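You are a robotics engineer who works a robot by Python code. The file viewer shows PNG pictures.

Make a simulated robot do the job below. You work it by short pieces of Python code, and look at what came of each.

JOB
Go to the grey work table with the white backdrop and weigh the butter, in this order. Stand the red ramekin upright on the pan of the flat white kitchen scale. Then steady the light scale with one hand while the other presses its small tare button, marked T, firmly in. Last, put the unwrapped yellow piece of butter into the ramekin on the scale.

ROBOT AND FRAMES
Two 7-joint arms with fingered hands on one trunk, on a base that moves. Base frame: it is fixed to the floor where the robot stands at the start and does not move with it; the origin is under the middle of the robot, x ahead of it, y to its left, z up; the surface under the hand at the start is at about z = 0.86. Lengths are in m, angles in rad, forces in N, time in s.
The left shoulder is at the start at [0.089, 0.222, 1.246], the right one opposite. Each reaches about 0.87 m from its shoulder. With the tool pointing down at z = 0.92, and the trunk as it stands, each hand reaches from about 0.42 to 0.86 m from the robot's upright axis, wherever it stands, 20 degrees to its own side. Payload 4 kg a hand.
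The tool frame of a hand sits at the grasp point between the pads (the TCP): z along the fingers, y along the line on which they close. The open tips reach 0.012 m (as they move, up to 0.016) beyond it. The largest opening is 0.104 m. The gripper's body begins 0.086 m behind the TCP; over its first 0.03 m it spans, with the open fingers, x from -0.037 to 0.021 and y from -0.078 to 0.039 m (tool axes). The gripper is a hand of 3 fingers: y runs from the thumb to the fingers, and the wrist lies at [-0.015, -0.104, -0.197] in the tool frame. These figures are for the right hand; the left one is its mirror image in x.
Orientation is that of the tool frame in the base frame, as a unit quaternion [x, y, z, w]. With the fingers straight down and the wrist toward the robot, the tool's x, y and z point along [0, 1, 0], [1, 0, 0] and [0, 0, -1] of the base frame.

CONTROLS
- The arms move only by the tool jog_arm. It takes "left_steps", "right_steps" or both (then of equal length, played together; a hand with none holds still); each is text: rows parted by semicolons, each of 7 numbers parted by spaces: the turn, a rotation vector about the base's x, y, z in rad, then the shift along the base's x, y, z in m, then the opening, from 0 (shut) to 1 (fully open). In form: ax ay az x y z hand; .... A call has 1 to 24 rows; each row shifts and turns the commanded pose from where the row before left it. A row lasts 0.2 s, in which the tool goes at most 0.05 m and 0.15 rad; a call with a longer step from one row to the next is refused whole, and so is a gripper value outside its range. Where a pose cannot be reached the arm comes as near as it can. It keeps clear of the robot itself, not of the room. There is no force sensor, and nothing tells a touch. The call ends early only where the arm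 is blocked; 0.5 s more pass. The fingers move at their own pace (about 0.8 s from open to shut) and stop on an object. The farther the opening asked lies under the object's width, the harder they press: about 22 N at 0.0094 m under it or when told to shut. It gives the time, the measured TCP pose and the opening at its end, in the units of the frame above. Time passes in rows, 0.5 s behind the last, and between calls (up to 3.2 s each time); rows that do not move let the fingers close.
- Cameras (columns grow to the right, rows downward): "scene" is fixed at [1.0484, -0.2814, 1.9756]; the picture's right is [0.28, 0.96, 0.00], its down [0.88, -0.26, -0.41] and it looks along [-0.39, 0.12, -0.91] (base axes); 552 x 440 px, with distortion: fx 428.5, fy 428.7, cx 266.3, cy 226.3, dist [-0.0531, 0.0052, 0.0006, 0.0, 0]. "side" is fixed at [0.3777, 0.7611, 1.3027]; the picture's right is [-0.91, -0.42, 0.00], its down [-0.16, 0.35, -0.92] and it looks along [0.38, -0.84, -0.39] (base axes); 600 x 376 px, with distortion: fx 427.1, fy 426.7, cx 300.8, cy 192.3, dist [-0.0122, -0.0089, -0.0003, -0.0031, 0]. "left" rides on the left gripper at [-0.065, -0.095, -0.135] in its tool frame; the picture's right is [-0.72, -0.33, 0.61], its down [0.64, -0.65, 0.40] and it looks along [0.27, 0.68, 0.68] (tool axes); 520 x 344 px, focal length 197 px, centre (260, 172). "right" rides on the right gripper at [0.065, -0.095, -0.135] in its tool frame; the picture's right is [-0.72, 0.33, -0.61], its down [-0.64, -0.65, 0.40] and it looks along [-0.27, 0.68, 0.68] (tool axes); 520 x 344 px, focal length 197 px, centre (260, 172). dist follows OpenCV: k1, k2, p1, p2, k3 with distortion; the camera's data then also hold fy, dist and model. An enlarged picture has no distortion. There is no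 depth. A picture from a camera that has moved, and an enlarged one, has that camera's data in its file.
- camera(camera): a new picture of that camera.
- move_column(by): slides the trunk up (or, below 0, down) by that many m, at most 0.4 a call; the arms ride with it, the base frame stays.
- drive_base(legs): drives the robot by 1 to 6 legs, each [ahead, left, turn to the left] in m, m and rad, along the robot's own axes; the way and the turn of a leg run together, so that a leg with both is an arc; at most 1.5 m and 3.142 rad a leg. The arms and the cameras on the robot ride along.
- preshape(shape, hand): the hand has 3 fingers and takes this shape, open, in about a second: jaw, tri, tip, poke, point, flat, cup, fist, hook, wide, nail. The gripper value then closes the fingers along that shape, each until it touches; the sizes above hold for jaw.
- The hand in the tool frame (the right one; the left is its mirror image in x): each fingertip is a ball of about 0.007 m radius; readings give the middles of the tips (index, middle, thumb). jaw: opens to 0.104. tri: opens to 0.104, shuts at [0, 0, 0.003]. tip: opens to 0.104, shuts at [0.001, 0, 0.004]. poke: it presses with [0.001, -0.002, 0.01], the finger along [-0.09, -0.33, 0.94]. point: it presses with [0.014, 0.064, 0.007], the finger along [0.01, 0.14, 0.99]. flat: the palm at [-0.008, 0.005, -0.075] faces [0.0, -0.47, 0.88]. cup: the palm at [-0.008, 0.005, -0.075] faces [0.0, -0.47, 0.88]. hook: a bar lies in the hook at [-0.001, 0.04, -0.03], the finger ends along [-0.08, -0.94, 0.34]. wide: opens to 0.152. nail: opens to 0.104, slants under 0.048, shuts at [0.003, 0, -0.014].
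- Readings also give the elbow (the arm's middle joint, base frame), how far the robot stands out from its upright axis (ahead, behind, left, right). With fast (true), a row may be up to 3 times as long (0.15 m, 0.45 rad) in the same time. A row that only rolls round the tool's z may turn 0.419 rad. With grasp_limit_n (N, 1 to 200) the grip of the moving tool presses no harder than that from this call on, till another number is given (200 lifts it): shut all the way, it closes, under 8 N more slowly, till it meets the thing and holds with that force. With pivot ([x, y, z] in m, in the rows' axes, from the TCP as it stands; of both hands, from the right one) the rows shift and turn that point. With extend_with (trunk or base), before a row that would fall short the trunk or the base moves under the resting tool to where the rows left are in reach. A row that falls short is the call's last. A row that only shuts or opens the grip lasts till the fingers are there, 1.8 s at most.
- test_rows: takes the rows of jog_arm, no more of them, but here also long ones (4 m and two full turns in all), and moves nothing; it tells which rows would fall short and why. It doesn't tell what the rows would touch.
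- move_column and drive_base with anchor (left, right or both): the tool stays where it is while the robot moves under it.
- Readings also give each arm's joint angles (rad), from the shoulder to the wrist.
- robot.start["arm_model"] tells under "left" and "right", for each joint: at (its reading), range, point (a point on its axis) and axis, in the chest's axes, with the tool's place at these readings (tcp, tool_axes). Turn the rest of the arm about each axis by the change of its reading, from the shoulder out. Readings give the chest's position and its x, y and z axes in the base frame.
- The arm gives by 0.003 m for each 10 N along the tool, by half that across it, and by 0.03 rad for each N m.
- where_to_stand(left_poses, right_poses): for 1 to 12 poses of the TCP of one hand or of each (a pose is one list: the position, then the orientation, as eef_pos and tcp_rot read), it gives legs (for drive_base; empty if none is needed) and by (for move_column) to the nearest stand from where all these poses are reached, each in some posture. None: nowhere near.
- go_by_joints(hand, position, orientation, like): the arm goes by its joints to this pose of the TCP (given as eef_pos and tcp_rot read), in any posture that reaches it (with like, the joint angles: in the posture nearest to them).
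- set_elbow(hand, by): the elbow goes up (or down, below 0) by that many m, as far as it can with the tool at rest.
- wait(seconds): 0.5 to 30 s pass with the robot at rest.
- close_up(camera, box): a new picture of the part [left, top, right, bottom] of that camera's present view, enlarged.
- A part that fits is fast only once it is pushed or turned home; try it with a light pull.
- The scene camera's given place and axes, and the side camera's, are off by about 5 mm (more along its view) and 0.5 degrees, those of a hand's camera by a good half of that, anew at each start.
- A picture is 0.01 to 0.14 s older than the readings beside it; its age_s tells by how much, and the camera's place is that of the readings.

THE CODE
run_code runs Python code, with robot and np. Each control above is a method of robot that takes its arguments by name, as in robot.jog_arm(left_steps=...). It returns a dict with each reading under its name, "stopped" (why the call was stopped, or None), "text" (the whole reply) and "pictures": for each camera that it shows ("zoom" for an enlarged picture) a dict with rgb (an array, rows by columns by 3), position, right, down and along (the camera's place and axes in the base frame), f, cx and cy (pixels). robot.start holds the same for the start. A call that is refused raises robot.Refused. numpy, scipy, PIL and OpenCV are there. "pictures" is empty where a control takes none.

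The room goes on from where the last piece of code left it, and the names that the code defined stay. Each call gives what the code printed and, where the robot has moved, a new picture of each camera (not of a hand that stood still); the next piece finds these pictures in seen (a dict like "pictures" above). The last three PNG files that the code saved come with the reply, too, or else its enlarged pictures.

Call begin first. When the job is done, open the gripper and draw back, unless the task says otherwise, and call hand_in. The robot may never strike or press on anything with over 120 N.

Request:
begin()

```text
The code runs in /workdir/runs/start0.
clock: 0.0
left_eef_pos: [0.5005, 0.1352, 1.1949]
left_tcp_rot: [0.707, 0.707, -0.001, -0.001]
left_grip_width: 0.1036
left_shape: jaw
left_fingertips: [[-0.0061, 0.0567, 0.0033], [0.0116, 0.0592, 0.0039], [0.0001, -0.059, 0.0021]]
left_joint angles: [1.117, 0.881, -0.44, 2.197, 1.07, -2.014, 1.129]
left_elbow: [0.3448, 0.4095, 1.2056]
right_eef_pos: [0.5425, -0.2837, 1.123]
right_tcp_rot: [0.707, 0.707, -0.001, -0.002]
right_grip_width: 0.1036
right_shape: jaw
right_fingertips: [[0.0072, 0.0583, 0.0026], [-0.0114, 0.059, 0.0047], [-0.0002, -0.0596, 0.0015]]
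right_joint angles: [0.62, 0.852, -0.003, 2.101, 0.843, -1.888, 0.564]
right_elbow: [0.2663, -0.4435, 1.0932]
trunk travel left (down, up): [-0.65, 0.29]
robot x, y, heading: [0.0025, 0.001, 0.003]
stands out: [0.618, 0.304, 0.485, 0.525]
chest position: [0.0029, -0.0003, 1.2341]
chest axes: [[1.0, 0.0, -0.0026], [0.0, 1.0, 0.0005], [0.0026, -0.0005, 1.0]]
at 0 s; pictures: scene, right, left, side
```

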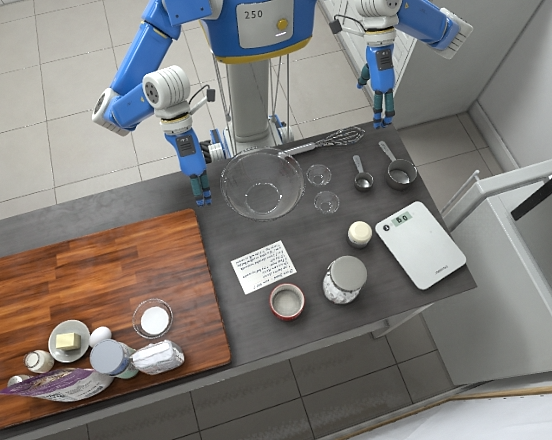

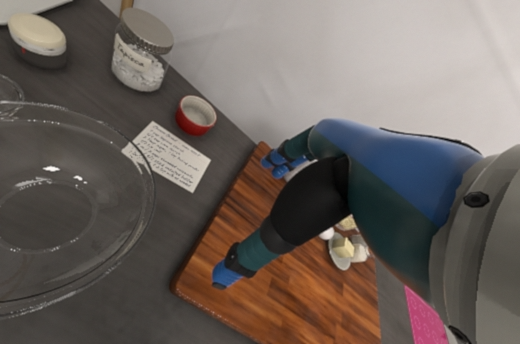

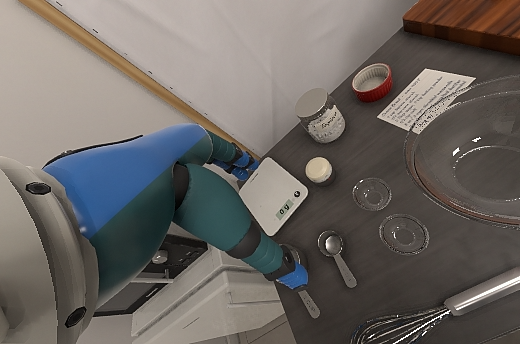

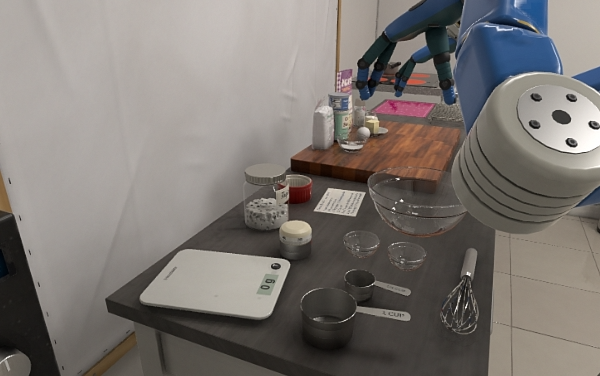

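```python
import json
print({k:(v if k not in('pictures','text','arm_model') else '...') for k,v in robot.start.items()})
print(robot.start['arm_model'])
for k,p in robot.start['pictures'].items(): print(k,{a:b for a,b in p.items() if a!='rgb'})
from PIL import Image
def sv(r,name):
    Image.fromarray(np.array(r['pictures']['zoom']['rgb'],dtype=np.uint8)).save(name)
    return r['pictures']['zoom']
z1=sv(robot.close_up(camera='scene',box=[360,185,480,300]),'a.png')
z2=sv(robot.close_up(camera='scene',box=[10,300,130,400]),'b.png')
z3=sv(robot.close_up(camera='scene',box=[230,230,380,340]),'c.png')
print({a:b for a,b in z1.items() if a!='rgb'}, z1['rgb'].shape)
```

```text
{'stopped': None, 'text': '...', 'clock': 0.0, 'left_eef_pos': [0.5005, 0.1352, 1.1949], 'left_tcp_rot': [0.707, 0.707, -0.001, -0.001], 'left_grip_width': 0.1036, 'left_shape': 'jaw', 'left_fingertips': [[-0.0061, 0.0567, 0.0033], [0.0116, 0.0592, 0.0039], [0.0001, -0.059, 0.0021]], 'left_joint angles': [1.117, 0.881, -0.44, 2.197, 1.07, -2.014, 1.129], 'left_elbow': [0.3448, 0.4095, 1.2056], 'right_eef_pos': [0.5425, -0.2837, 1.123], 'right_tcp_rot': [0.707, 0.707, -0.001, -0.002], 'right_grip_width': 0.1036, 'right_shape': 'jaw', 'right_fingertips': [[0.0072, 0.0583, 0.0026], [-0.0114, 0.059, 0.0047], [-0.0002, -0.0596, 0.0015]], 'right_joint angles': [0.62, 0.852, -0.003, 2.101, 0.843, -1.888, 0.564], 'right_elbow': [0.2663, -0.4435, 1.0932], 'trunk travel left (down, up)': [-0.65, 0.29], 'robot x, y, heading': [0.0025, 0.001, 0.003], 'stands out': [0.618, 0.304, 0.485, 0.525], 'chest position': [0.0029, -0.0003, 1.2341], 'chest axes': [[1.0, 0.0, -0.0026], [0.0, 1.0, 0.0005], [0.0026, -0.0005, 1.0]], 'pictures': '...', 'arm_model': '...'}
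{'left': {'at': [1.11701, 0.88087, -0.43982, 2.19807, 1.06936, -2.01394, 1.12853], 'range': [[-1.15192, 2.96706], [-0.40143, 2.56563], [-2.56563, 2.56563], [0.03491, 2.51327], [-2.86234, 2.86234], [-2.00713, 2.00713], [-3.00197, 3.00197]], 'point': [[0.0668, 0.1556, 0.001], [0.0854, 0.2221, 0.0121], [0.1576, 0.2828, -0.0058], [0.3442, 0.408, -0.0303], [0.378, 0.3301, 0.0343], [0.3886, 0.1524, 0.1595], [0.4219, 0.1524, 0.1157]], 'axis': [[0.0008, -0.9555, -0.2951], [0.4362, -0.2652, 0.8599], [-0.7519, -0.6324, 0.1864], [0.2616, -0.5457, -0.7961], [-0.0486, 0.8164, -0.5755], [-0.7195, -0.4282, -0.5467], [-0.605, 0.0001, 0.7962]], 'slides': [False, False, False, False, False, False, False], 'tcp': [0.4939, 0.1373, -0.0373], 'tool_axes': [[-0.0002, 1.0, -0.0003], [1.0, 0.0002, 0.004], [0.004, -0.0003, -1.0]]}, 'right': {'at': [0.61959, 0.85207, -0.00332, 2.10155, 0.84317, -1.88845, 0.56339], 'range': [[-1.15192, 2.96706], [-0.40143, 2.56563], [-2.56563, 2.56563], [0.03491, 2.51327], [-2.86234, 2.86234], [-2.00713, 2.00713], [-3.00197, 3.00197]], 'point': [[0.0668, -0.1544, 0.0011], [0.0788, -0.2233, 0.0048], [0.1264, -0.2911, -0.0437], [0.2619, -0.4441, -0.1403], [0.3332, -0.4077, -0.0698], [0.4313, -0.2973, 0.09], [0.4646, -0.2973, 0.0462]], 'axis': [[-0.0008, -0.9552, 0.296], [-0.8127, -0.1718, -0.5567], [0.4957, -0.7062, -0.5056], [-0.3036, -0.6863, 0.6609], [0.4509, 0.5075, 0.7342], [0.4248, -0.8455, 0.3236], [0.6049, -0.0009, -0.7963]], 'slides': [False, False, False, False, False, False, False], 'tcp': [0.5365, -0.2824, -0.1069], 'tool_axes': [[0.0006, 1.0, -0.0007], [1.0, -0.0006, 0.0038], [0.0038, -0.0007, -1.0]]}}
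scene {'position': array([ 1.0484, -0.2814,  1.9756]), 'right': array([0.2821, 0.9594, 0.    ]), 'down': array([ 0.875 , -0.2573, -0.41  ]), 'along': array([-0.3934,  0.1157, -0.9121]), 'f': 428.5, 'cx': 266.3, 'cy': 226.3, 'fy': 428.7, 'dist': array([-0.0531,  0.0052,  0.0006,  0.    ,  0.    ]), 'model': 'radial', 'age_s': 0.073}
right {'position': array([ 0.448 , -0.2195,  1.2583]), 'right': array([ 0.3264, -0.7197,  0.6128]), 'down': array([-0.652 , -0.6408, -0.4053]), 'along': array([ 0.6843, -0.2673, -0.6784]), 'f': 196.9, 'cx': 260.0, 'cy': 172.0, 'age_s': 0.08}
left {'position': array([0.4048, 0.0717, 1.3286]), 'right': array([-0.327 , -0.7184, -0.6139]), 'down': array([-0.6525,  0.6416, -0.4033]), 'along': array([ 0.6836,  0.2687, -0.6786]), 'f': 196.9, 'cx': 260.0, 'cy': 172.0, 'age_s': 0.094}
side {'position': array([0.3777, 0.7611, 1.3027]), 'right': array([-0.9086, -0.4177,  0.    ]), 'down': array([-0.1626,  0.3536, -0.9212]), 'along': array([ 0.3848, -0.8369, -0.3892]), 'f': 427.1, 'cx': 300.8, 'cy': 192.3, 'fy': 426.7, 'dist': array([-0.0122, -0.0089, -0.0003, -0.0031,  0.    ]), 'model': 'radial', 'age_s': 0.098}
{'position': array([ 1.0484, -0.2814,  1.9756]), 'right': array([0.2821, 0.9594, 0.    ]), 'down': array([ 0.875 , -0.2573, -0.41  ]), 'along': array([-0.3934,  0.1157, -0.9121]), 'f': 1627.8, 'cx': -314.5, 'cy': 159.2, 'age_s': 0.073} (443, 552, 3)
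at 0 s; pictures: a.png, b.png, c.png
```

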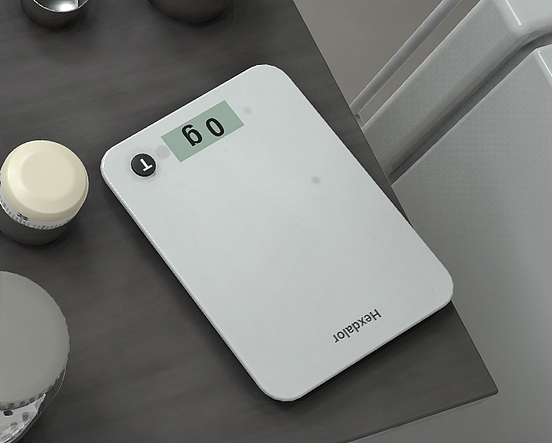

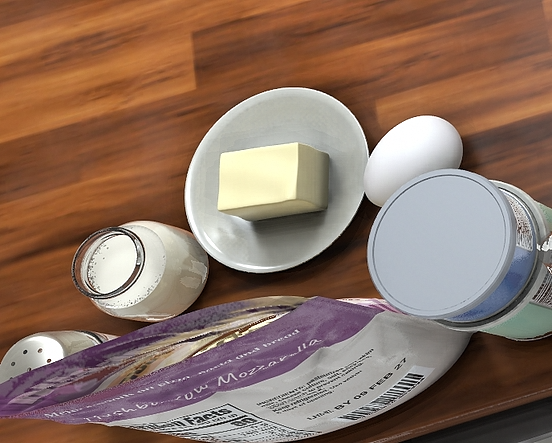

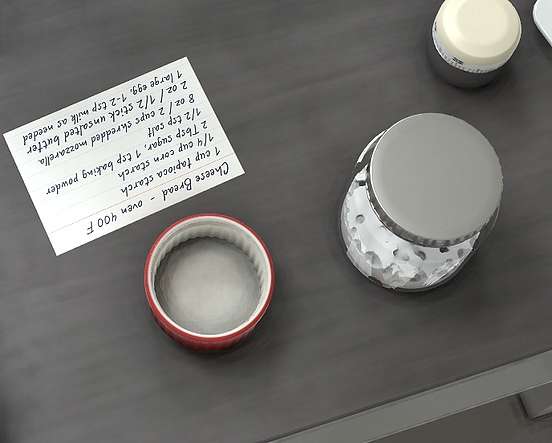

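```python
z4=sv(robot.close_up(camera='side',box=[130,230,310,340]),'a.png')
z5=sv(robot.close_up(camera='side',box=[230,150,350,240]),'b.png')
z6=sv(robot.close_up(camera='side',box=[300,80,420,170]),'c.png')
```

```text
at 0 s; pictures: a.png, b.png, c.png
```

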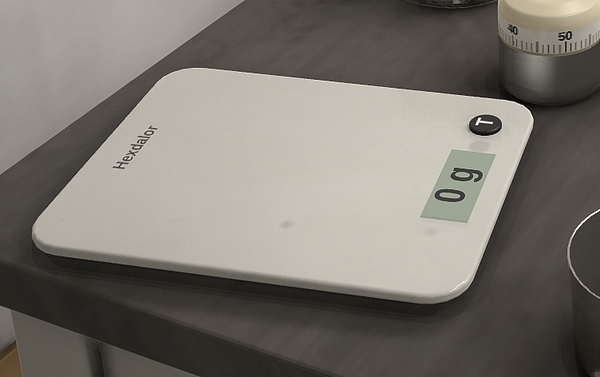

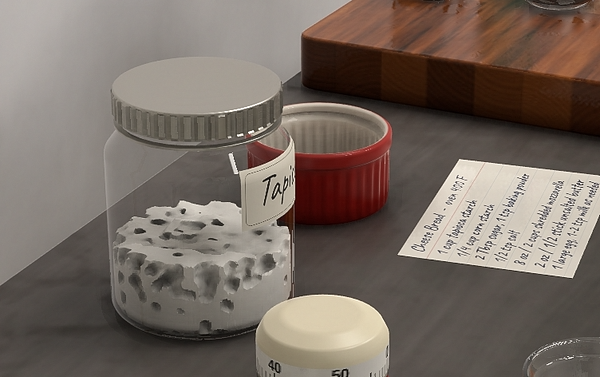

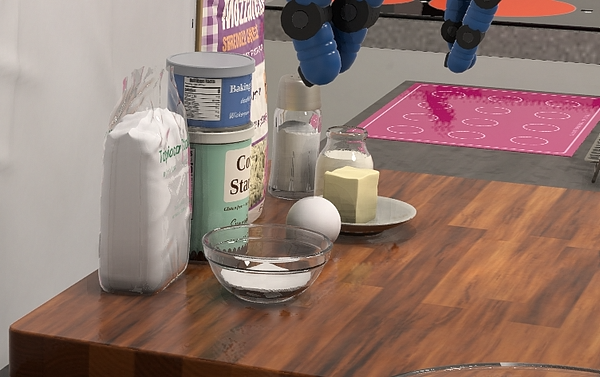

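```python
z7=sv(robot.close_up(camera='left',box=[230,145,340,245]),'a.png')
z8=sv(robot.close_up(camera='left',box=[330,50,420,120]),'b.png')
z9=sv(robot.close_up(camera='right',box=[155,80,245,150]),'c.png')
```

```text
at 0 s; pictures: a.png, b.png, c.png
```

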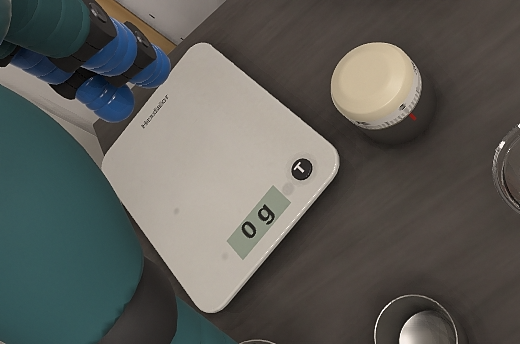

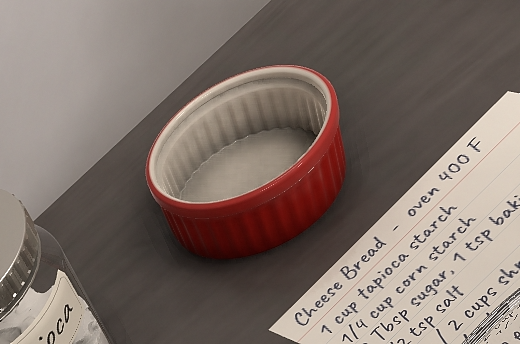

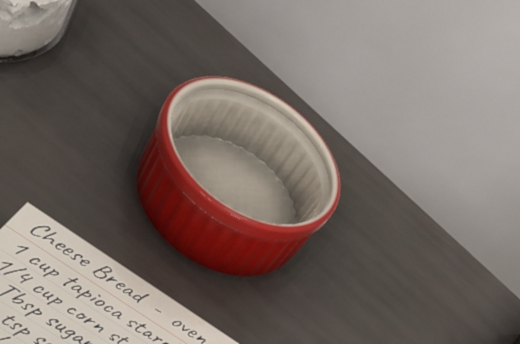

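```python
import cv2
from scipy.spatial.transform import Rotation as Rot
np.set_printoptions(precision=4,suppress=True)
def ray(p,u,v):
    if 'dist' in p and p.get('dist') is not None:
        K=np.array([[p['f'],0,p['cx']],[0,p.get('fy',p['f']),p['cy']],[0,0,1]])
        x,y=cv2.undistortPoints(np.array([[[u,v]]],float),K,np.array(p['dist'],float))[0,0]
    else: x,y=(u-p['cx'])/p['f'],(v-p['cy'])/p['f']
    d=x*np.array(p['right'])+y*np.array(p['down'])+np.array(p['along'])
    return np.array(p['position']),d/np.linalg.norm(d)
def onz(p,u,v,z):
    o,d=ray(p,u,v); return o+d*(z-o[2])/d[2]
def tri(*obs):
    A=np.zeros((3,3));b=np.zeros(3);R=[]
    for p,u,v in obs:
        o,d=ray(p,u,v);M=np.eye(3)-np.outer(d,d);A+=M;b+=M@o;R.append((o,M))
    X=np.linalg.solve(A,b)
    return X,np.array([np.linalg.norm(M@(X-o)) for o,M in R])
def proj(p,X):
    d=np.array(X)-p['position'];x,y,z=d@p['right'],d@p['down'],d@p['along']
    x/=z;y/=z
    if p.get('dist') is not None:
        k1,k2,p1,p2,k3=p['dist'];r2=x*x+y*y;s=1+k1*r2+k2*r2*r2
        x,y=x*s+2*p1*x*y+p2*(r2+2*x*x),y*s+p1*(r2+2*y*y)+2*p2*x*y
    return np.array([p['cx']+p['f']*x,p['cy']+p.get('fy',p['f'])*y])
print('T',tri((z1,143.5,164.5),(z4,485,123),(z7,302,168)))
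print('T l-side',tri((z4,485,123),(z7,302,168)))
print('spot',tri((z1,316,180),(z4,287,224.5),(z7,176,211)))
print('disp',tri((z1,161,136),(z4,496,154),(z7,291,202)))
print('disp',tri((z1,180,161),(z4,451,150),(z7,273,185)))
print('disp',tri((z1,224,100),(z4,467,222),(z7,244,260)))
print('disp',tri((z1,244,124),(z4,420,218),(z7,227,241)))
print('card',tri((z3,244,173),(z5,398,255),(z8,269,330),(z9,28,203)))
print('card2',tri((z3,57,255),(z5,460,159),(z8,511,91)))
print('ram rim',tri((z3,208,277),(z5,320,128),(z8,242,134),(z9,249,154)))
print('butter',tri((z2,259,177),(z6,351,173)))
```

```text
T (array([0.6873, 0.1801, 0.8875]), array([0.0099, 0.0082, 0.0055]))
T l-side (array([0.6961, 0.1803, 0.8805]), array([0.0017, 0.0017]))
spot (array([0.7336, 0.2967, 0.8856]), array([0.0099, 0.0082, 0.0063]))
disp (array([0.6697, 0.2018, 0.8864]), array([0.0103, 0.0082, 0.0061]))
disp (array([0.6923, 0.2078, 0.886 ]), array([0.0106, 0.0087, 0.0059]))
disp (array([0.6556, 0.2587, 0.8858]), array([0.0105, 0.0083, 0.006 ]))
disp (array([0.678 , 0.265 , 0.8857]), array([0.0106, 0.0085, 0.0064]))
card (array([ 0.7332, -0.0957,  0.8684]), array([0.0101, 0.007 , 0.0033, 0.0036]))
card2 (array([ 0.7525, -0.2452,  0.8667]), array([0.0088, 0.0061, 0.0039]))
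ram rim (array([ 0.8075, -0.1497,  0.9133]), array([0.0079, 0.006 , 0.0023, 0.003 ]))
butter (array([ 0.7619, -0.6907,  0.9511]), array([0.0055, 0.0055]))
at 0 s; pictures: none, as the robot has not moved
```

```python
from scipy.optimize import least_squares
P0=robot.start['pictures']
obs=[ [(z1,143.5,164.5,'scene'),(z4,485,123,'side'),(z7,302,168,'left')],
[(z1,316,180,'scene'),(z4,287,224.5,'side'),(z7,176,211,'left')],
[(z1,161,136,'scene'),(z4,496,154,'side'),(z7,291,202,'left')],
[(z1,180,161,'scene'),(z4,451,150,'side'),(z7,273,185,'left')],
[(z1,224,100,'scene'),(z4,467,222,'side'),(z7,244,260,'left')],
[(z1,244,124,'scene'),(z4,420,218,'side'),(z7,227,241,'left')],
[(z3,244,173,'scene'),(z5,398,255,'side'),(z8,269,330,'left'),(z9,28,203,'right')],
[(z3,57,255,'scene'),(z5,460,159,'side'),(z8,511,91,'left')],
[(z3,208,277,'scene'),(z5,320,128,'side'),(z8,242,134,'left'),(z9,249,154,'right')],
[(z2,259,177,'scene'),(z6,351,173,'side')],
[(z3,437,176,'scene'),(z5,197,83,'side')],
]
cams=['scene','side','left','right']
def corr(p,c):
    q=dict(p);R=Rot.from_rotvec(c[3:]).as_matrix()
    q['position']=np.array(p['position'])+c[:3]
    for k in('right','down','along'): q[k]=R@np.array(p[k])
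    return q
X0=np.array([tri(*[o[:3] for o in ob])[0] for ob in obs])
def res(x):
    C=x[:24].reshape(4,6);X=x[24:].reshape(-1,3);r=[]
    for ob,Xi in zip(obs,X):
        for p,u,v,n in ob: r+=list((proj(corr(p,C[cams.index(n)]),Xi)-[u,v])/1.5)
    for i in range(4):
        s=1 if i<2 else .55
        r+=list(C[i,:3]/(.005*s))+list(C[i,3:]/(.0087*s))
    return np.array(r)
s=least_squares(res,np.r_[np.zeros(24),X0.ravel()])
C=s.x[:24].reshape(4,6);print(C);print(s.x[24:].reshape(-1,3));print(np.abs(s.fun).max())
S=corr(P0['scene'],C[0])
for n,(u,v) in dict(nearL=(393,123),farL=(477,287),nearR=(0,218),far2=(231,378)).items(): print(n,onz(S,u,v,.865))
Z1=corr(z1,C[0]);Z3=corr(z3,C[0]);Z2=corr(z2,C[0])
for n,(u,v) in dict(a=(97,155),b=(271,60),c=(459,295),d=(280,406)).items(): print('scale',n,onz(Z1,u,v,.883))
for u,v in[(145,277),(272,277),(208,214),(208,341)]: print('ram',onz(Z3,u,v,.912))
for u,v in[(220,153),(298,143),(296,199),(218,210)]: print('butter',onz(Z2,u,v,.951))
print('jar',onz(Z3,437,176,.99),'timer',onz(Z3,477,25,.925))
```

```text
[[ 0.0011  0.0006 -0.0029  0.0039 -0.0144 -0.0058]
 [ 0.0024  0.0006 -0.0005  0.0003  0.0011  0.003 ]
 [ 0.0009  0.0014 -0.0011  0.0007  0.0012  0.0067]
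 [-0.0019 -0.0018  0.0022  0.      0.0004 -0.0031]]
[[ 0.6971  0.1842  0.8803]
 [ 0.7436  0.3016  0.8783]
 [ 0.6791  0.2062  0.8791]
 [ 0.7022  0.2122  0.8786]
 [ 0.6649  0.2634  0.8786]
 [ 0.6876  0.2698  0.8783]
 [ 0.743  -0.094   0.8602]
 [ 0.7624 -0.2432  0.861 ]
 [ 0.8175 -0.1486  0.9064]
 [ 0.7719 -0.6846  0.9484]
 [ 0.8148  0.0054  0.987 ]]
1.6574445402089582
nearL [0.3624 0.3561 0.865 ]
farL [0.9239 0.3602 0.865 ]
nearR [ 0.3472 -0.8636  0.865 ]
far2 [ 0.9552 -0.3339  0.865 ]
scale a [0.6811 0.1534 0.883 ]
scale b [0.6459 0.3091 0.883 ]
scale c [0.8544 0.3578 0.883 ]
scale d [0.8917 0.2018 0.883 ]
ram [ 0.8076 -0.191   0.912 ]
ram [ 0.8325 -0.1074  0.912 ]
ram [ 0.7775 -0.1359  0.912 ]
ram [ 0.8617 -0.1629  0.912 ]
butter [ 0.7533 -0.7027  0.951 ]
butter [ 0.7601 -0.6613  0.951 ]
butter [ 0.7899 -0.6657  0.951 ]
butter [ 0.7837 -0.7067  0.951 ]
jar [0.8159 0.0049 0.99  ] timer [0.7019 0.093  0.925 ]
at 0 s; pictures: none, as the robot has not moved
```

```python
za=sv(robot.close_up(camera='scene',box=[170,60,330,190]),'a.png')
zb=sv(robot.close_up(camera='scene',box=[300,0,552,200]),'b.png')
zc=sv(robot.close_up(camera='scene',box=[330,160,552,400]),'c.png')
for u,v in[(345,50),(365,90),(400,80),(470,105),(440,125),(205,150),(290,135),(250,140)]: print((u,v),onz(S,u,v,0))
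def quat(yaw=0,tilt=0,roll=0):
    R0=np.array([[0,1,0],[1,0,0],[0,0,-1]],float).T
    return (Rot.from_euler('z',yaw,degrees=True)*Rot.from_euler('y',-tilt,degrees=True)*Rot.from_euler('x',roll,degrees=True)*Rot.from_matrix(R0)).as_quat()
def ws(**k):
    r=robot.where_to_stand(**k);print(r['text'])
ws(left_poses=[[.8175,-.149,.885,*quat(-20)],[.79,.26,.905,*quat(0)]])
ws(right_poses=[[.8175,-.149,.885,*quat(0)],[.79,.26,.905,*quat(30)]])
ws(right_poses=[[.697,.184,.885,*quat(40)]],left_poses=[[.72,.32,.88,*quat(-20)]])
ws(right_poses=[[.772,-.685,.93,*quat(10)]])
```

```text
(345, 50) [-0.7705  0.7922  0.    ]
(365, 90) [-0.4402  0.7904  0.    ]
(400, 80) [-0.4545  1.024   0.    ]
(470, 105) [-0.1697  1.3483  0.    ]
(440, 125) [-0.0877  1.1093 -0.    ]
(205, 150) [-0.2958 -0.2094  0.    ]
(290, 135) [-0.2583  0.2656  0.    ]
(250, 140) [-0.2889  0.0435  0.    ]
legs: [[0.0, 0.0, -1.047]]
by: -0.1
legs: [[0.0, 0.0, 1.047]]
by: -0.1
legs: [[0.075, 0.225, 0.0]]
by: 0.0
legs: [[0.075, -0.45, 0.0]]
by: -0.1
at 0 s; pictures: scene, side, a.png, b.png, c.png
```

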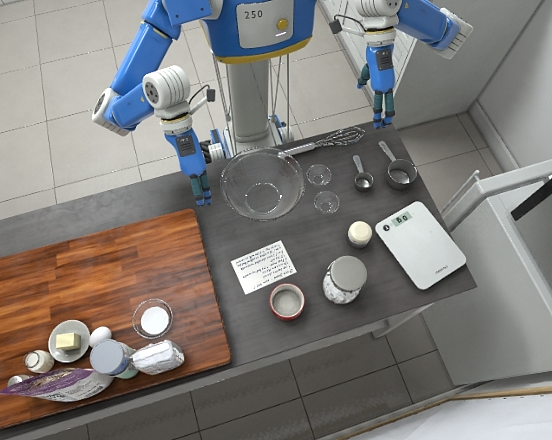

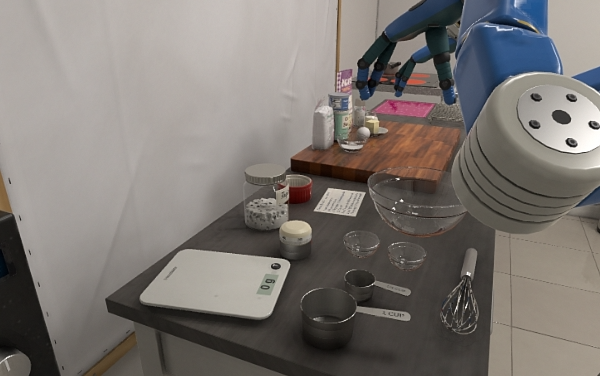

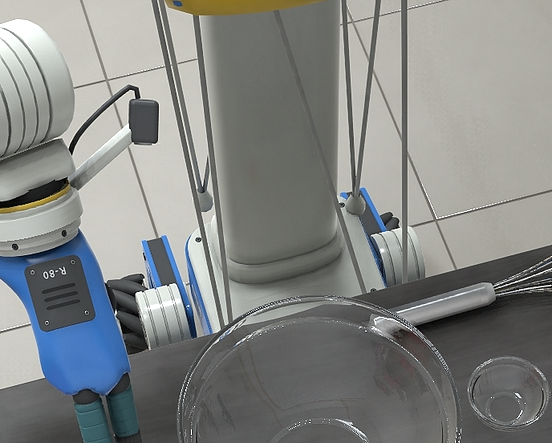

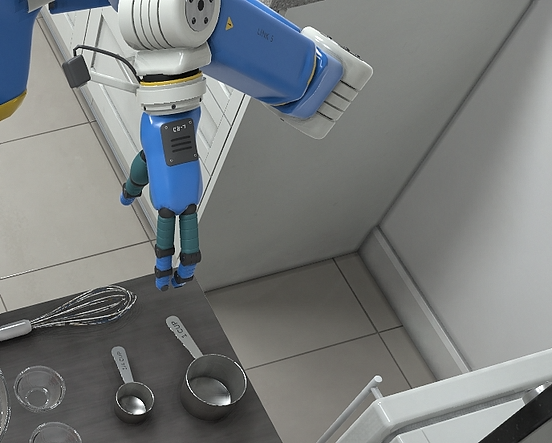

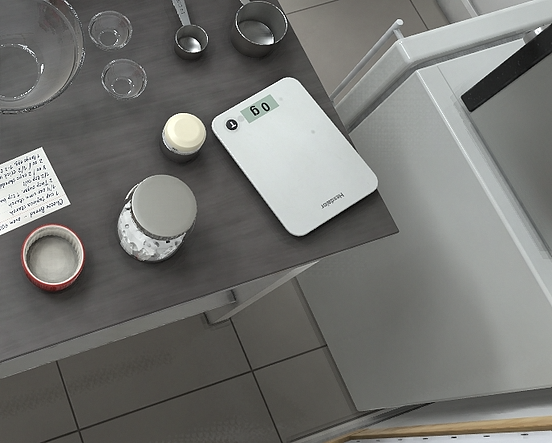

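```python
st=dict(robot.start)
def upd(r,show=True):
    global st
    st.update({k:v for k,v in r.items() if k!='pictures'})
    if show:
        print('stopped:',r.get('stopped'))
        for h in('left','right'):
            print(h,st[h+'_eef_pos'],st[h+'_tcp_rot'],st[h+'_grip_width'],'elbow',st[h+'_elbow'])
        print('base',st['robot x, y, heading'],'chest',st['chest position'],'t',st['clock'])
    return r
r=upd(robot.drive_base(legs=[[0,0.2,0]]));print(r['text'])
```

```text
stopped: None
left [0.4998, 0.336, 1.1937] [0.705, 0.709, 0.002, -0.002] 0.1036 elbow [0.3451, 0.6081, 1.2041]
right [0.5429, -0.0838, 1.1214] [0.706, 0.708, 0.001, -0.002] 0.1036 elbow [0.2648, -0.2448, 1.0927]
base [-0.0008, 0.1983, 0.008] chest [0.0029, 0.1958, 1.2338] t 1.8
clock: 1.8
left_eef_pos: [0.4998, 0.336, 1.1937]
left_tcp_rot: [0.705, 0.709, 0.002, -0.002]
left_grip_width: 0.1036
left_shape: jaw
left_fingertips: [[-0.0061, 0.0567, 0.0033], [0.0116, 0.0592, 0.0039], [0.0001, -0.059, 0.0021]]
left_joint angles: [1.117, 0.881, -0.438, 2.197, 1.07, -2.014, 1.127]
left_elbow: [0.3451, 0.6081, 1.2041]
right_eef_pos: [0.5429, -0.0838, 1.1214]
right_tcp_rot: [0.706, 0.708, 0.001, -0.002]
right_grip_width: 0.1036
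right_shape: jaw
right_fingertips: [[0.0072, 0.0583, 0.0026], [-0.0114, 0.059, 0.0047], [-0.0002, -0.0596, 0.0015]]
right_joint angles: [0.62, 0.852, -0.003, 2.101, 0.843, -1.89, 0.564]
right_elbow: [0.2648, -0.2448, 1.0927]
trunk travel left (down, up): [-0.65, 0.29]
robot x, y, heading: [-0.0008, 0.1983, 0.008]
stands out: [0.618, 0.311, 0.48, 0.529]
chest position: [0.0029, 0.1958, 1.2338]
chest axes: [[1.0, 0.0054, -0.0025], [-0.0054, 1.0, 0.0046], [0.0026, -0.0045, 1.0]]
at 2 s; pictures: scene, right, left, side
```

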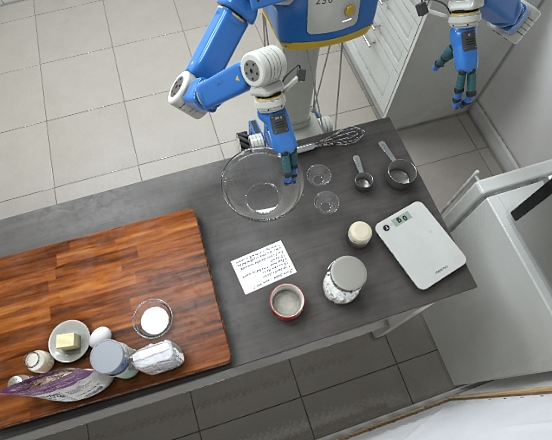

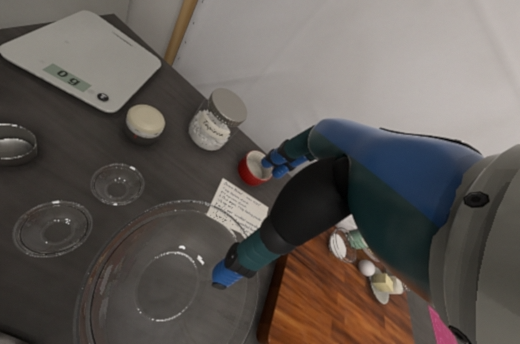

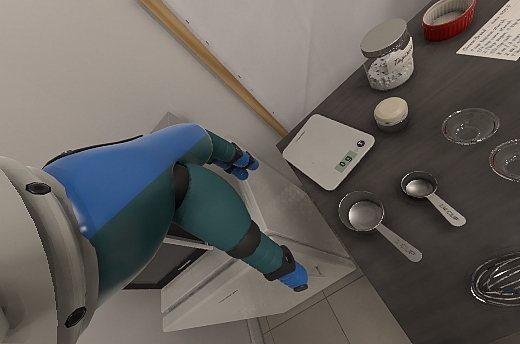

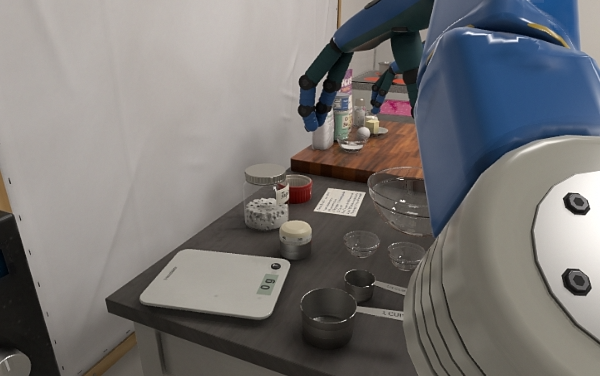

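```python
grip={'left':1.0,'right':1.0}
def cur(h): return np.array(st[h+'_eef_pos'],float),Rot.from_quat(st[h+'_tcp_rot'])
def mkrows(h,wps,step=.03,astep=.1,start=None):
    p,R=start if start else cur(h);g=grip[h];rows=[]
    for wp in wps:
        p1=p if wp[0] is None else np.array(wp[0],float)
        R1=R if len(wp)<2 or wp[1] is None else Rot.from_quat(wp[1])
        g1=g if len(wp)<3 or wp[2] is None else wp[2]
        rv=(R1*R.inv()).as_rotvec();d=p1-p
        n=int(max(1,np.ceil(np.linalg.norm(d)/step),np.ceil(np.linalg.norm(rv)/astep)))
        for i in range(n): rows.append([*(rv/n),*(d/n),g1])
        p,R,g=p1,R1,g1
    return rows
def txt(rows): return '; '.join(' '.join('%.5f'%x for x in r) for r in rows)
def test(h,*wps,**k):
    r=robot.test_rows(**{h+'_steps':txt(mkrows(h,wps,step=.1,astep=.3))});print(r['text']);return r
def play(h,rows,show=True,**k):
    for i in range(0,len(rows),24):
        r=robot.jog_arm(**{h+'_steps':txt(rows[i:i+24])},**k);grip[h]=rows[i:i+24][-1][6]
        upd(r,False)
        if r.get('stopped'): break
    if show: print(h,'stopped:',r.get('stopped'),st[h+'_eef_pos'],st[h+'_tcp_rot'],'w',st[h+'_grip_width'],'elbow',st[h+'_elbow'],'q',st[h+'_joint angles'],'chest',st['chest position'])
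    return r
def move(h,*wps,step=.03,astep=.1,**k): return play(h,mkrows(h,wps,step,astep),**k)
test('left',([.40,.46,1.08],quat(-10)))
test('left',([.38,.44,1.08],quat(0)))
test('left',([.45,.50,1.08],quat(-30)))
```

```text
left hand would fall short: row 2 (row 2: joint 4 at its end (1 is at the shoulder); short by 0.044 m and 0.035 rad; another posture of the arm reaches the last pose; with extend_with the robot looks for a place from which the rows are in reach)
left fingertips at the last pose, as now bent (base frame): [[0.454, 0.449, 1.078], [0.458, 0.466, 1.077], [0.34, 0.475, 1.079]]
left hand would fall short: row 2 (row 2: joint 4, 6 at its end (1 is at the shoulder); short by 0.079 m and 0.0 rad; the last pose is in reach with the trunk moved by -0.1 m; with extend_with the robot looks for a place from which the rows are in reach)
left fingertips at the last pose, as now bent (base frame): [[0.436, 0.439, 1.078], [0.437, 0.456, 1.077], [0.319, 0.445, 1.079]]
every row is in reach
left fingertips at the last pose, as now bent (base frame): [[0.495, 0.471, 1.078], [0.504, 0.485, 1.077], [0.397, 0.535, 1.079]]
at 2 s; pictures: scene, side
```

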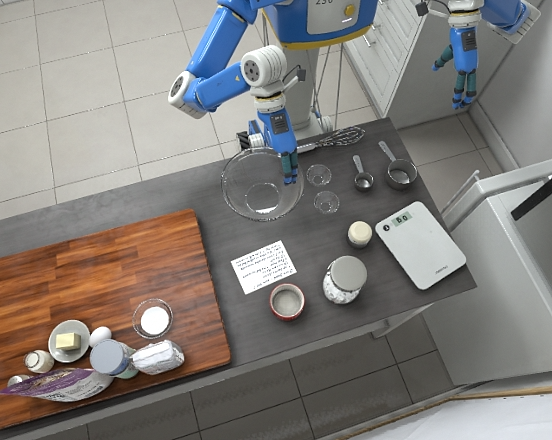

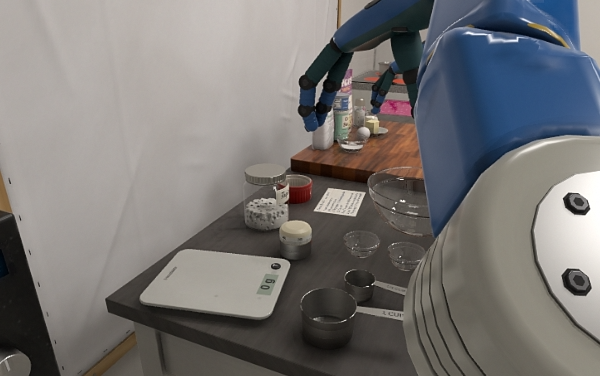

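```python
r=move('left',([.46,.48,1.07],quat(-30)))
```

```text
left stopped: None [0.4583, 0.487, 1.0708] [0.866, 0.5, -0.003, 0.002] w 0.1036 elbow [0.1271, 0.7337, 1.1649] q [0.188, 1.311, 0.054, 2.257, 1.388, -1.279, 0.22] chest [0.0026, 0.2017, 1.2356]
at 4 s; pictures: scene, right, left, side
```

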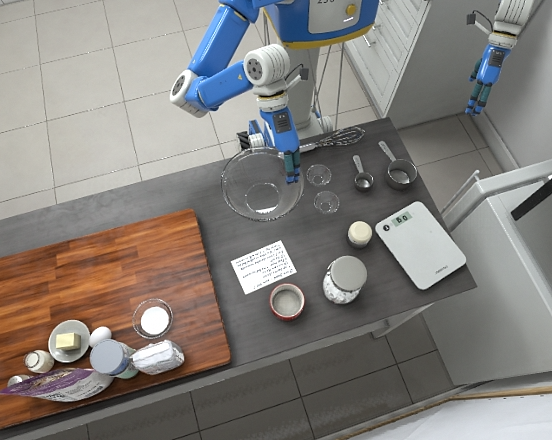

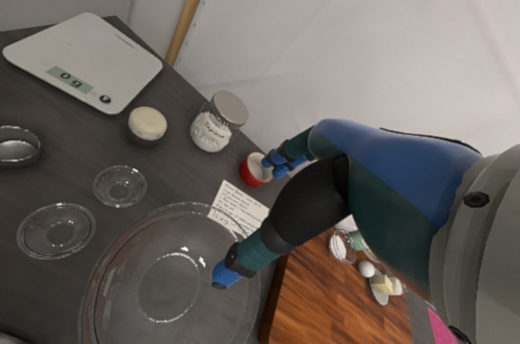

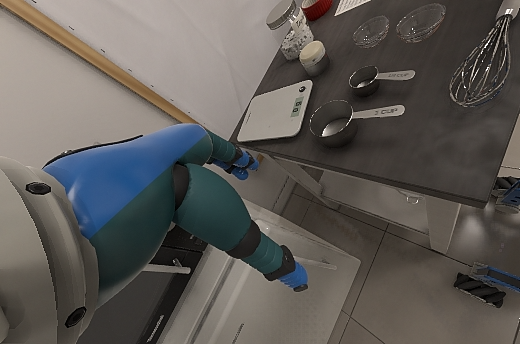

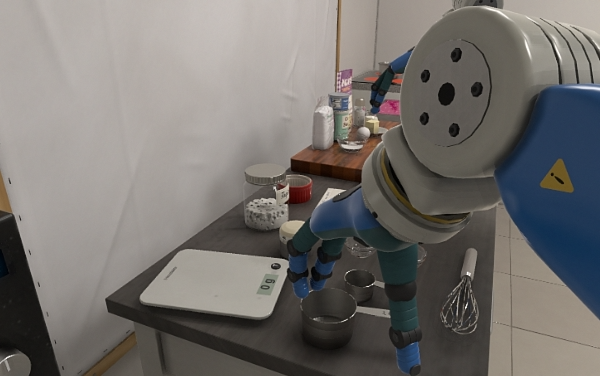

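```python
zl=sv(robot.close_up(camera='left',box=[380,170,520,320]),'a.png')
L=seen['left']
for u,v in[(431,250),(446,253),(456,280),(470,278),(478,265)]: print((u,v),onz(L,u,v,0),onz(L,u,v,.08))
```

```text
(431, 250) [0.4028 0.3271 0.    ] [0.399 0.337 0.08 ]
(446, 253) [0.3559 0.314  0.    ] [0.3551 0.3247 0.08  ]
(456, 280) [0.302  0.4007 0.    ] [0.3048 0.4057 0.08  ]
(470, 278) [0.2693 0.37   0.    ] [0.2743 0.377  0.08  ]
(478, 265) [0.2615 0.3099 0.    ] [0.267  0.3209 0.08  ]
at 4 s; pictures: a.png
```

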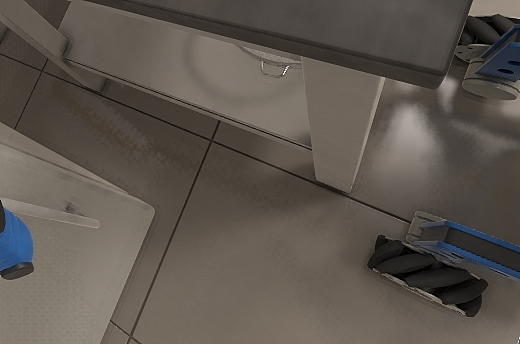

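```python
r=move('left',([.50,.44,1.18],quat(-10)))
r=move('right',([.58,-.12,1.17],quat(0)))
r=upd(robot.drive_base(legs=[[0.04,0.0,-0.005]]))
r=upd(robot.move_column(by=-0.05))
test('right',([.8175,-.149,1.02],quat(0)),([.8175,-.149,.885],quat(0)),([.8175,-.149,1.06],quat(0)),([.783,.259,1.06],quat(25)),([.783,.259,.903],quat(25)))
```

```text
left stopped: None [0.4995, 0.4394, 1.1808] [0.766, 0.642, -0.001, -0.002] w 0.1036 elbow [0.242, 0.7031, 1.2148] q [0.836, 1.264, -0.26, 2.197, 1.302, -1.635, 0.768] chest [0.0027, 0.2015, 1.2363]
right stopped: None [0.5779, -0.121, 1.1698] [0.709, 0.705, 0.0, 0.002] w 0.1036 elbow [0.2668, -0.274, 1.164] q [0.752, 1.068, -0.091, 1.899, 1.025, -1.749, 0.536] chest [0.0029, 0.2013, 1.2358]
stopped: None
left [0.5434, 0.436, 1.178] [0.768, 0.64, -0.003, -0.002] 0.1036 elbow [0.2864, 0.7024, 1.218]
right [0.6188, -0.1255, 1.1682] [0.71, 0.704, -0.001, 0.001] 0.1036 elbow [0.3036, -0.2768, 1.1677]
base [0.0356, 0.2026, 0.0] chest [0.0455, 0.201, 1.2359] t 9.9
stopped: None
left [0.541, 0.4358, 1.129] [0.768, 0.641, -0.002, -0.003] 0.1036 elbow [0.2879, 0.7019, 1.1672]
right [0.6166, -0.1232, 1.1208] [0.71, 0.704, 0.0, 0.002] 0.1036 elbow [0.3043, -0.278, 1.1134]
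base [0.0354, 0.2026, 0.0] chest [0.0423, 0.2015, 1.1849] t 11.2
every row is in reach
right fingertips at the last pose, as now bent (base frame): [[0.833, 0.287, 0.9], [0.841, 0.272, 0.899], [0.729, 0.233, 0.901]]
at 11 s; pictures: scene, right, left, side
```

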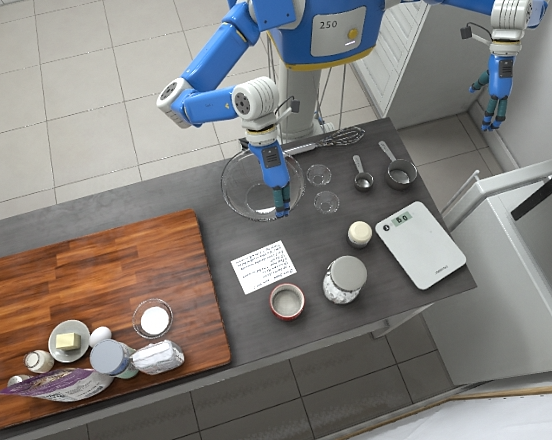

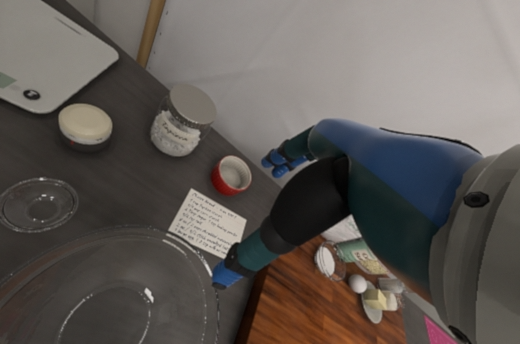

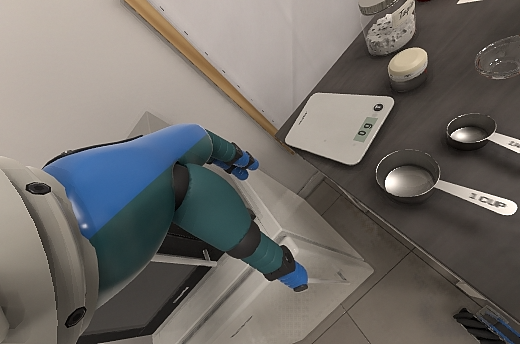

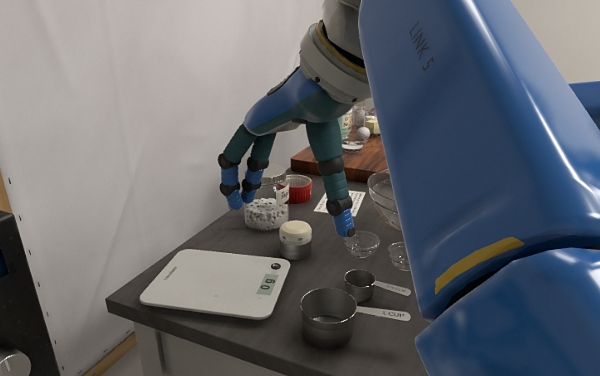

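```python
def zoomat(cam,X,half,name,p=None):
    p=p or robot.camera(camera=cam)['pictures'][cam]
    u,v=proj(p,X);H,W=p['rgb'].shape[:2];hw=half*W/H
    box=[int(max(0,u-hw)),int(max(0,v-half)),int(min(W,u+hw)),int(min(H,v+half))]
    return sv(robot.close_up(camera=cam,box=box),name)
ra=zoomat('right',[.8175,-.149,.89],32,'a.png')
r=upd(robot.preshape(shape='wide',hand='right'),False)
r=move('right',([.8175,-.149,1.0],quat(0)))
print(st['right_fingertips'])
rb=zoomat('right',[.8175,-.149,.89],60,'b.png')
```

```text
right stopped: None [0.8188, -0.1492, 1.0003] [0.708, 0.706, 0.0, 0.003] w 0.1511 elbow [0.3997, -0.1753, 1.1192] q [1.065, 0.728, -0.368, 0.92, 0.801, -1.236, 0.11] chest [0.0426, 0.2018, 1.1849]
[[0.0062, 0.0832, -0.0139], [-0.0107, 0.0827, -0.0129], [-0.0001, -0.0835, -0.0154]]
at 15 s; pictures: scene, right, side, a.png, b.png
```

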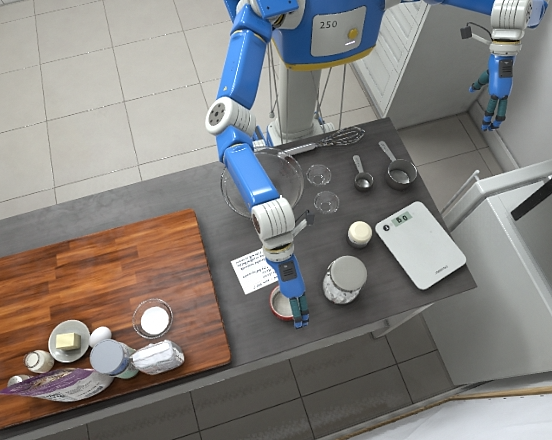

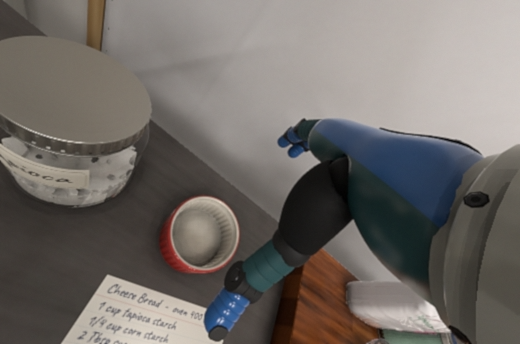

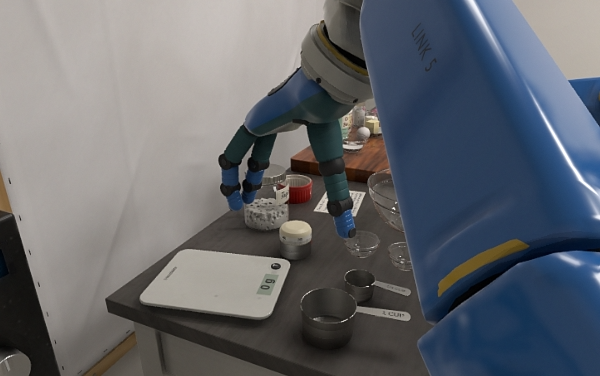

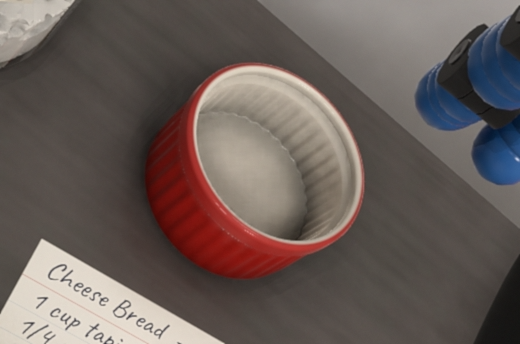

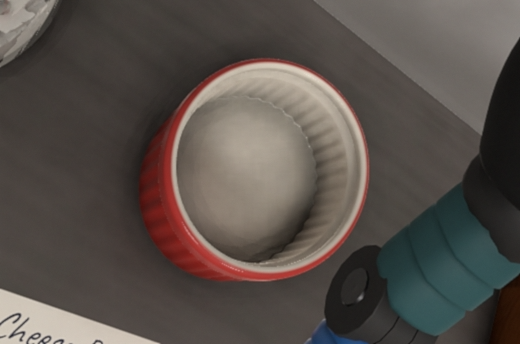

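```python
from scipy import ndimage as ni
def rimpts(p):
    im=np.array(p['rgb'],float);red=(im[...,0]>1.6*im[...,1])&(im[...,0]>60)
    red=ni.binary_closing(red,iterations=2)
    lab,n=ni.label(red);red=lab==(np.argmax(np.bincount(lab.ravel())[1:])+1)
    hole=ni.binary_fill_holes(red)&~red
    lab,n=ni.label(hole)
    if n==0: return None
    hole=lab==(np.argmax(np.bincount(lab.ravel())[1:])+1)
    c=cv2.findContours(hole.astype(np.uint8),cv2.RETR_EXTERNAL,cv2.CHAIN_APPROX_NONE)[0][0][:,0]
    return c[::6]
def circ(P):
    A=np.c_[2*P[:,:2],np.ones(len(P))];s=np.linalg.lstsq(A,(P[:,:2]**2).sum(1),rcond=None)[0]
    r=np.sqrt(s[2]+s[0]**2+s[1]**2);return s[:2],r,np.std(np.linalg.norm(P[:,:2]-s[:2],axis=1))
for nm,p in[('ra',ra),('rb',rb),('z9',z9),('z8',z8),('Z3',Z3)]:
    c=rimpts(p)
    if c is None or len(c)<20: print(nm,'none');continue
    for z in(.900,.905,.910): print(nm,z,circ(np.array([onz(p,u,v,z) for u,v in c])))
print(tri((ra,41,238),(z9,28,203)), onz(ra,41,238,.861))
```

```text
ra none
rb none
z9 none
z8 none
Z3 0.9 (array([ 0.8165, -0.147 ]), np.float64(0.042641756825223934), np.float64(0.0002405944146953784))
Z3 0.905 (array([ 0.8176, -0.1476]), np.float64(0.04244299283847317), np.float64(0.00023947294342835433))
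Z3 0.91 (array([ 0.8187, -0.1483]), np.float64(0.04224422885171877), np.float64(0.00023835147216134914))
(array([ 0.7427, -0.0926,  0.8608]), array([0.0005, 0.0005])) [ 0.742  -0.0923  0.861 ]
at 15 s; pictures: none, as the robot has not moved
```

```python
pa=[(250,66),(300,83),(340,122),(361,180),(345,228),(300,246),(250,231),(210,190),(193,135),(205,88)]
pb=[(268,61),(320,82),(356,124),(366,175),(352,222),(315,261),(265,276),(215,257),(180,212),(171,165),(185,110),(222,73)]
for nm,p,c in[('ra',ra,pa),('rb',rb,pb)]:
    for z in(.900,.905,.910): print(nm,z,circ(np.array([onz(p,u,v,z) for u,v in c])))
```

```text
ra 0.9 (array([ 0.8239, -0.1491]), np.float64(0.043542566674319494), np.float64(0.0006168172164398468))
ra 0.905 (array([ 0.8196, -0.1478]), np.float64(0.0429304979833723), np.float64(0.000608146746712007))
ra 0.91 (array([ 0.8154, -0.1465]), np.float64(0.04231842929241268), np.float64(0.000599476276984124))
rb 0.9 (array([ 0.8219, -0.15  ]), np.float64(0.044328906298935516), np.float64(0.0005469053760615564))
rb 0.905 (array([ 0.8197, -0.1486]), np.float64(0.043382112059314096), np.float64(0.0005352243556415847))
rb 0.91 (array([ 0.8176, -0.1472]), np.float64(0.042435317819690385), np.float64(0.0005235433352216179))
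at 15 s; pictures: none, as the robot has not moved
```

```python
r=move('right',([.818,-.147,.94],quat(0),.82),step=.02)
r=move('right',([.818,-.147,.888],quat(0),.82),step=.012)
print(st['right_fingertips'])
rb=zoomat('right',[.8175,-.149,.89],90,'b.png')
_=sv(robot.close_up(camera='scene',box=[240,260,340,340]),'a.png')
```

```text
right stopped: None [0.8165, -0.1481, 0.9395] [0.707, 0.707, -0.002, -0.001] w 0.125 elbow [0.3923, -0.1674, 1.0942] q [0.988, 0.689, -0.374, 0.892, 0.782, -1.14, 0.099] chest [0.0428, 0.2018, 1.1849]
right stopped: None [0.816, -0.1468, 0.8887] [0.707, 0.707, 0.001, -0.004] w 0.125 elbow [0.3894, -0.1583, 1.0729] q [0.941, 0.644, -0.377, 0.826, 0.771, -1.038, 0.072] chest [0.0427, 0.2018, 1.1849]
[[0.0057, 0.0681, -0.0026], [-0.0111, 0.0693, -0.002], [-0.0002, -0.0703, -0.0042]]
at 18 s; pictures: scene, right, side, b.png, a.png
```

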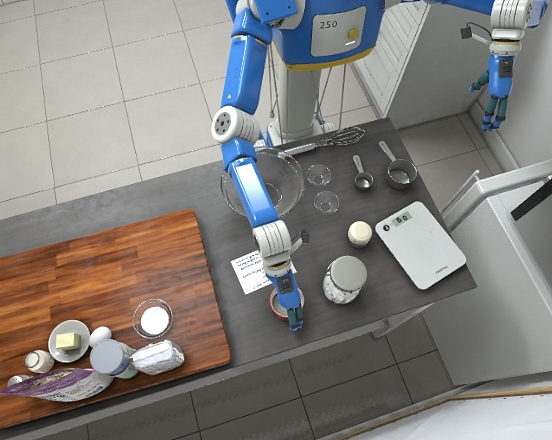

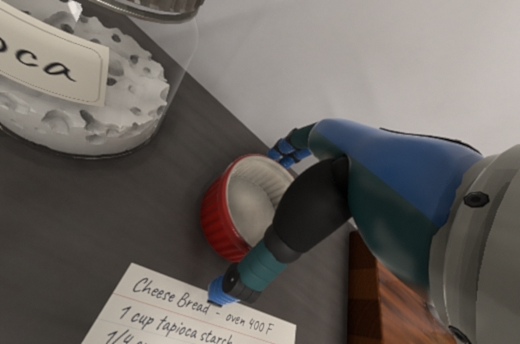

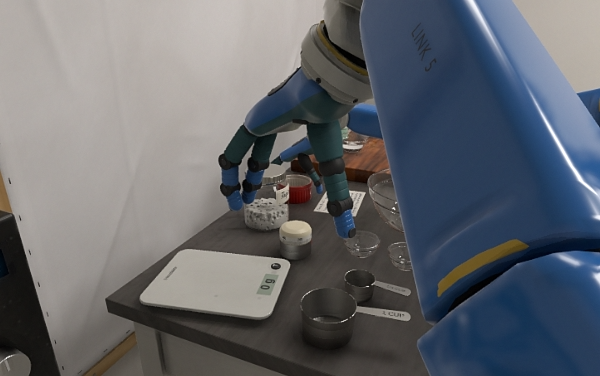

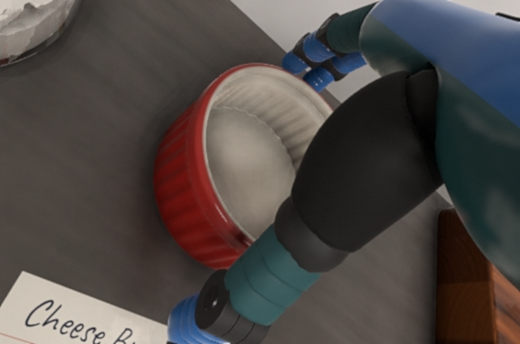

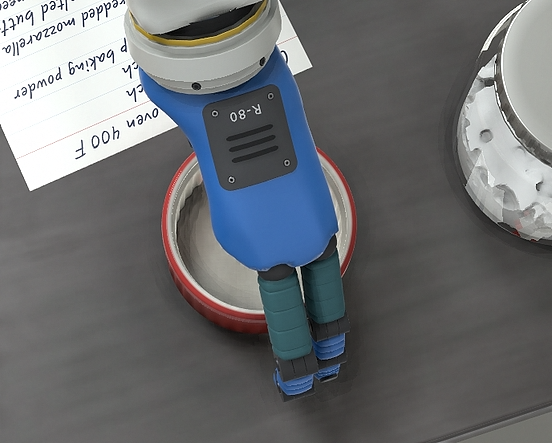

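```python
r=move('right',([.8178,-.147,.886],quat(0),.70),step=.012)
r=play('right',[[0,0,0,0,0,0,.64],[0,0,0,0,0,0,.60],[0,0,0,0,0,0,.0],[0,0,0,0,0,0,.0]],grasp_limit_n=15)
print(st['right_fingertips'])
rb=zoomat('right',[.8175,-.149,.89],90,'b.png')
_=sv(robot.close_up(camera='scene',box=[240,260,340,340]),'a.png')
```

```text
right stopped: None [0.8195, -0.1457, 0.8866] [0.708, 0.707, 0.002, 0.001] w 0.1128 elbow [0.3908, -0.1613, 1.0731] q [0.944, 0.637, -0.377, 0.813, 0.766, -1.021, 0.07] chest [0.0427, 0.2018, 1.1849]
right stopped: None [0.8195, -0.1468, 0.8871] [0.707, 0.707, 0.0, 0.003] w 0.0898 elbow [0.3904, -0.1593, 1.0713] q [0.944, 0.639, -0.382, 0.817, 0.761, -1.025, 0.072] chest [0.0423, 0.2023, 1.1854]
[[0.0065, 0.0544, 0.0048], [-0.0109, 0.0489, 0.0042], [-0.0005, -0.0526, 0.0028]]
at 21 s; pictures: scene, right, side, b.png, a.png
```

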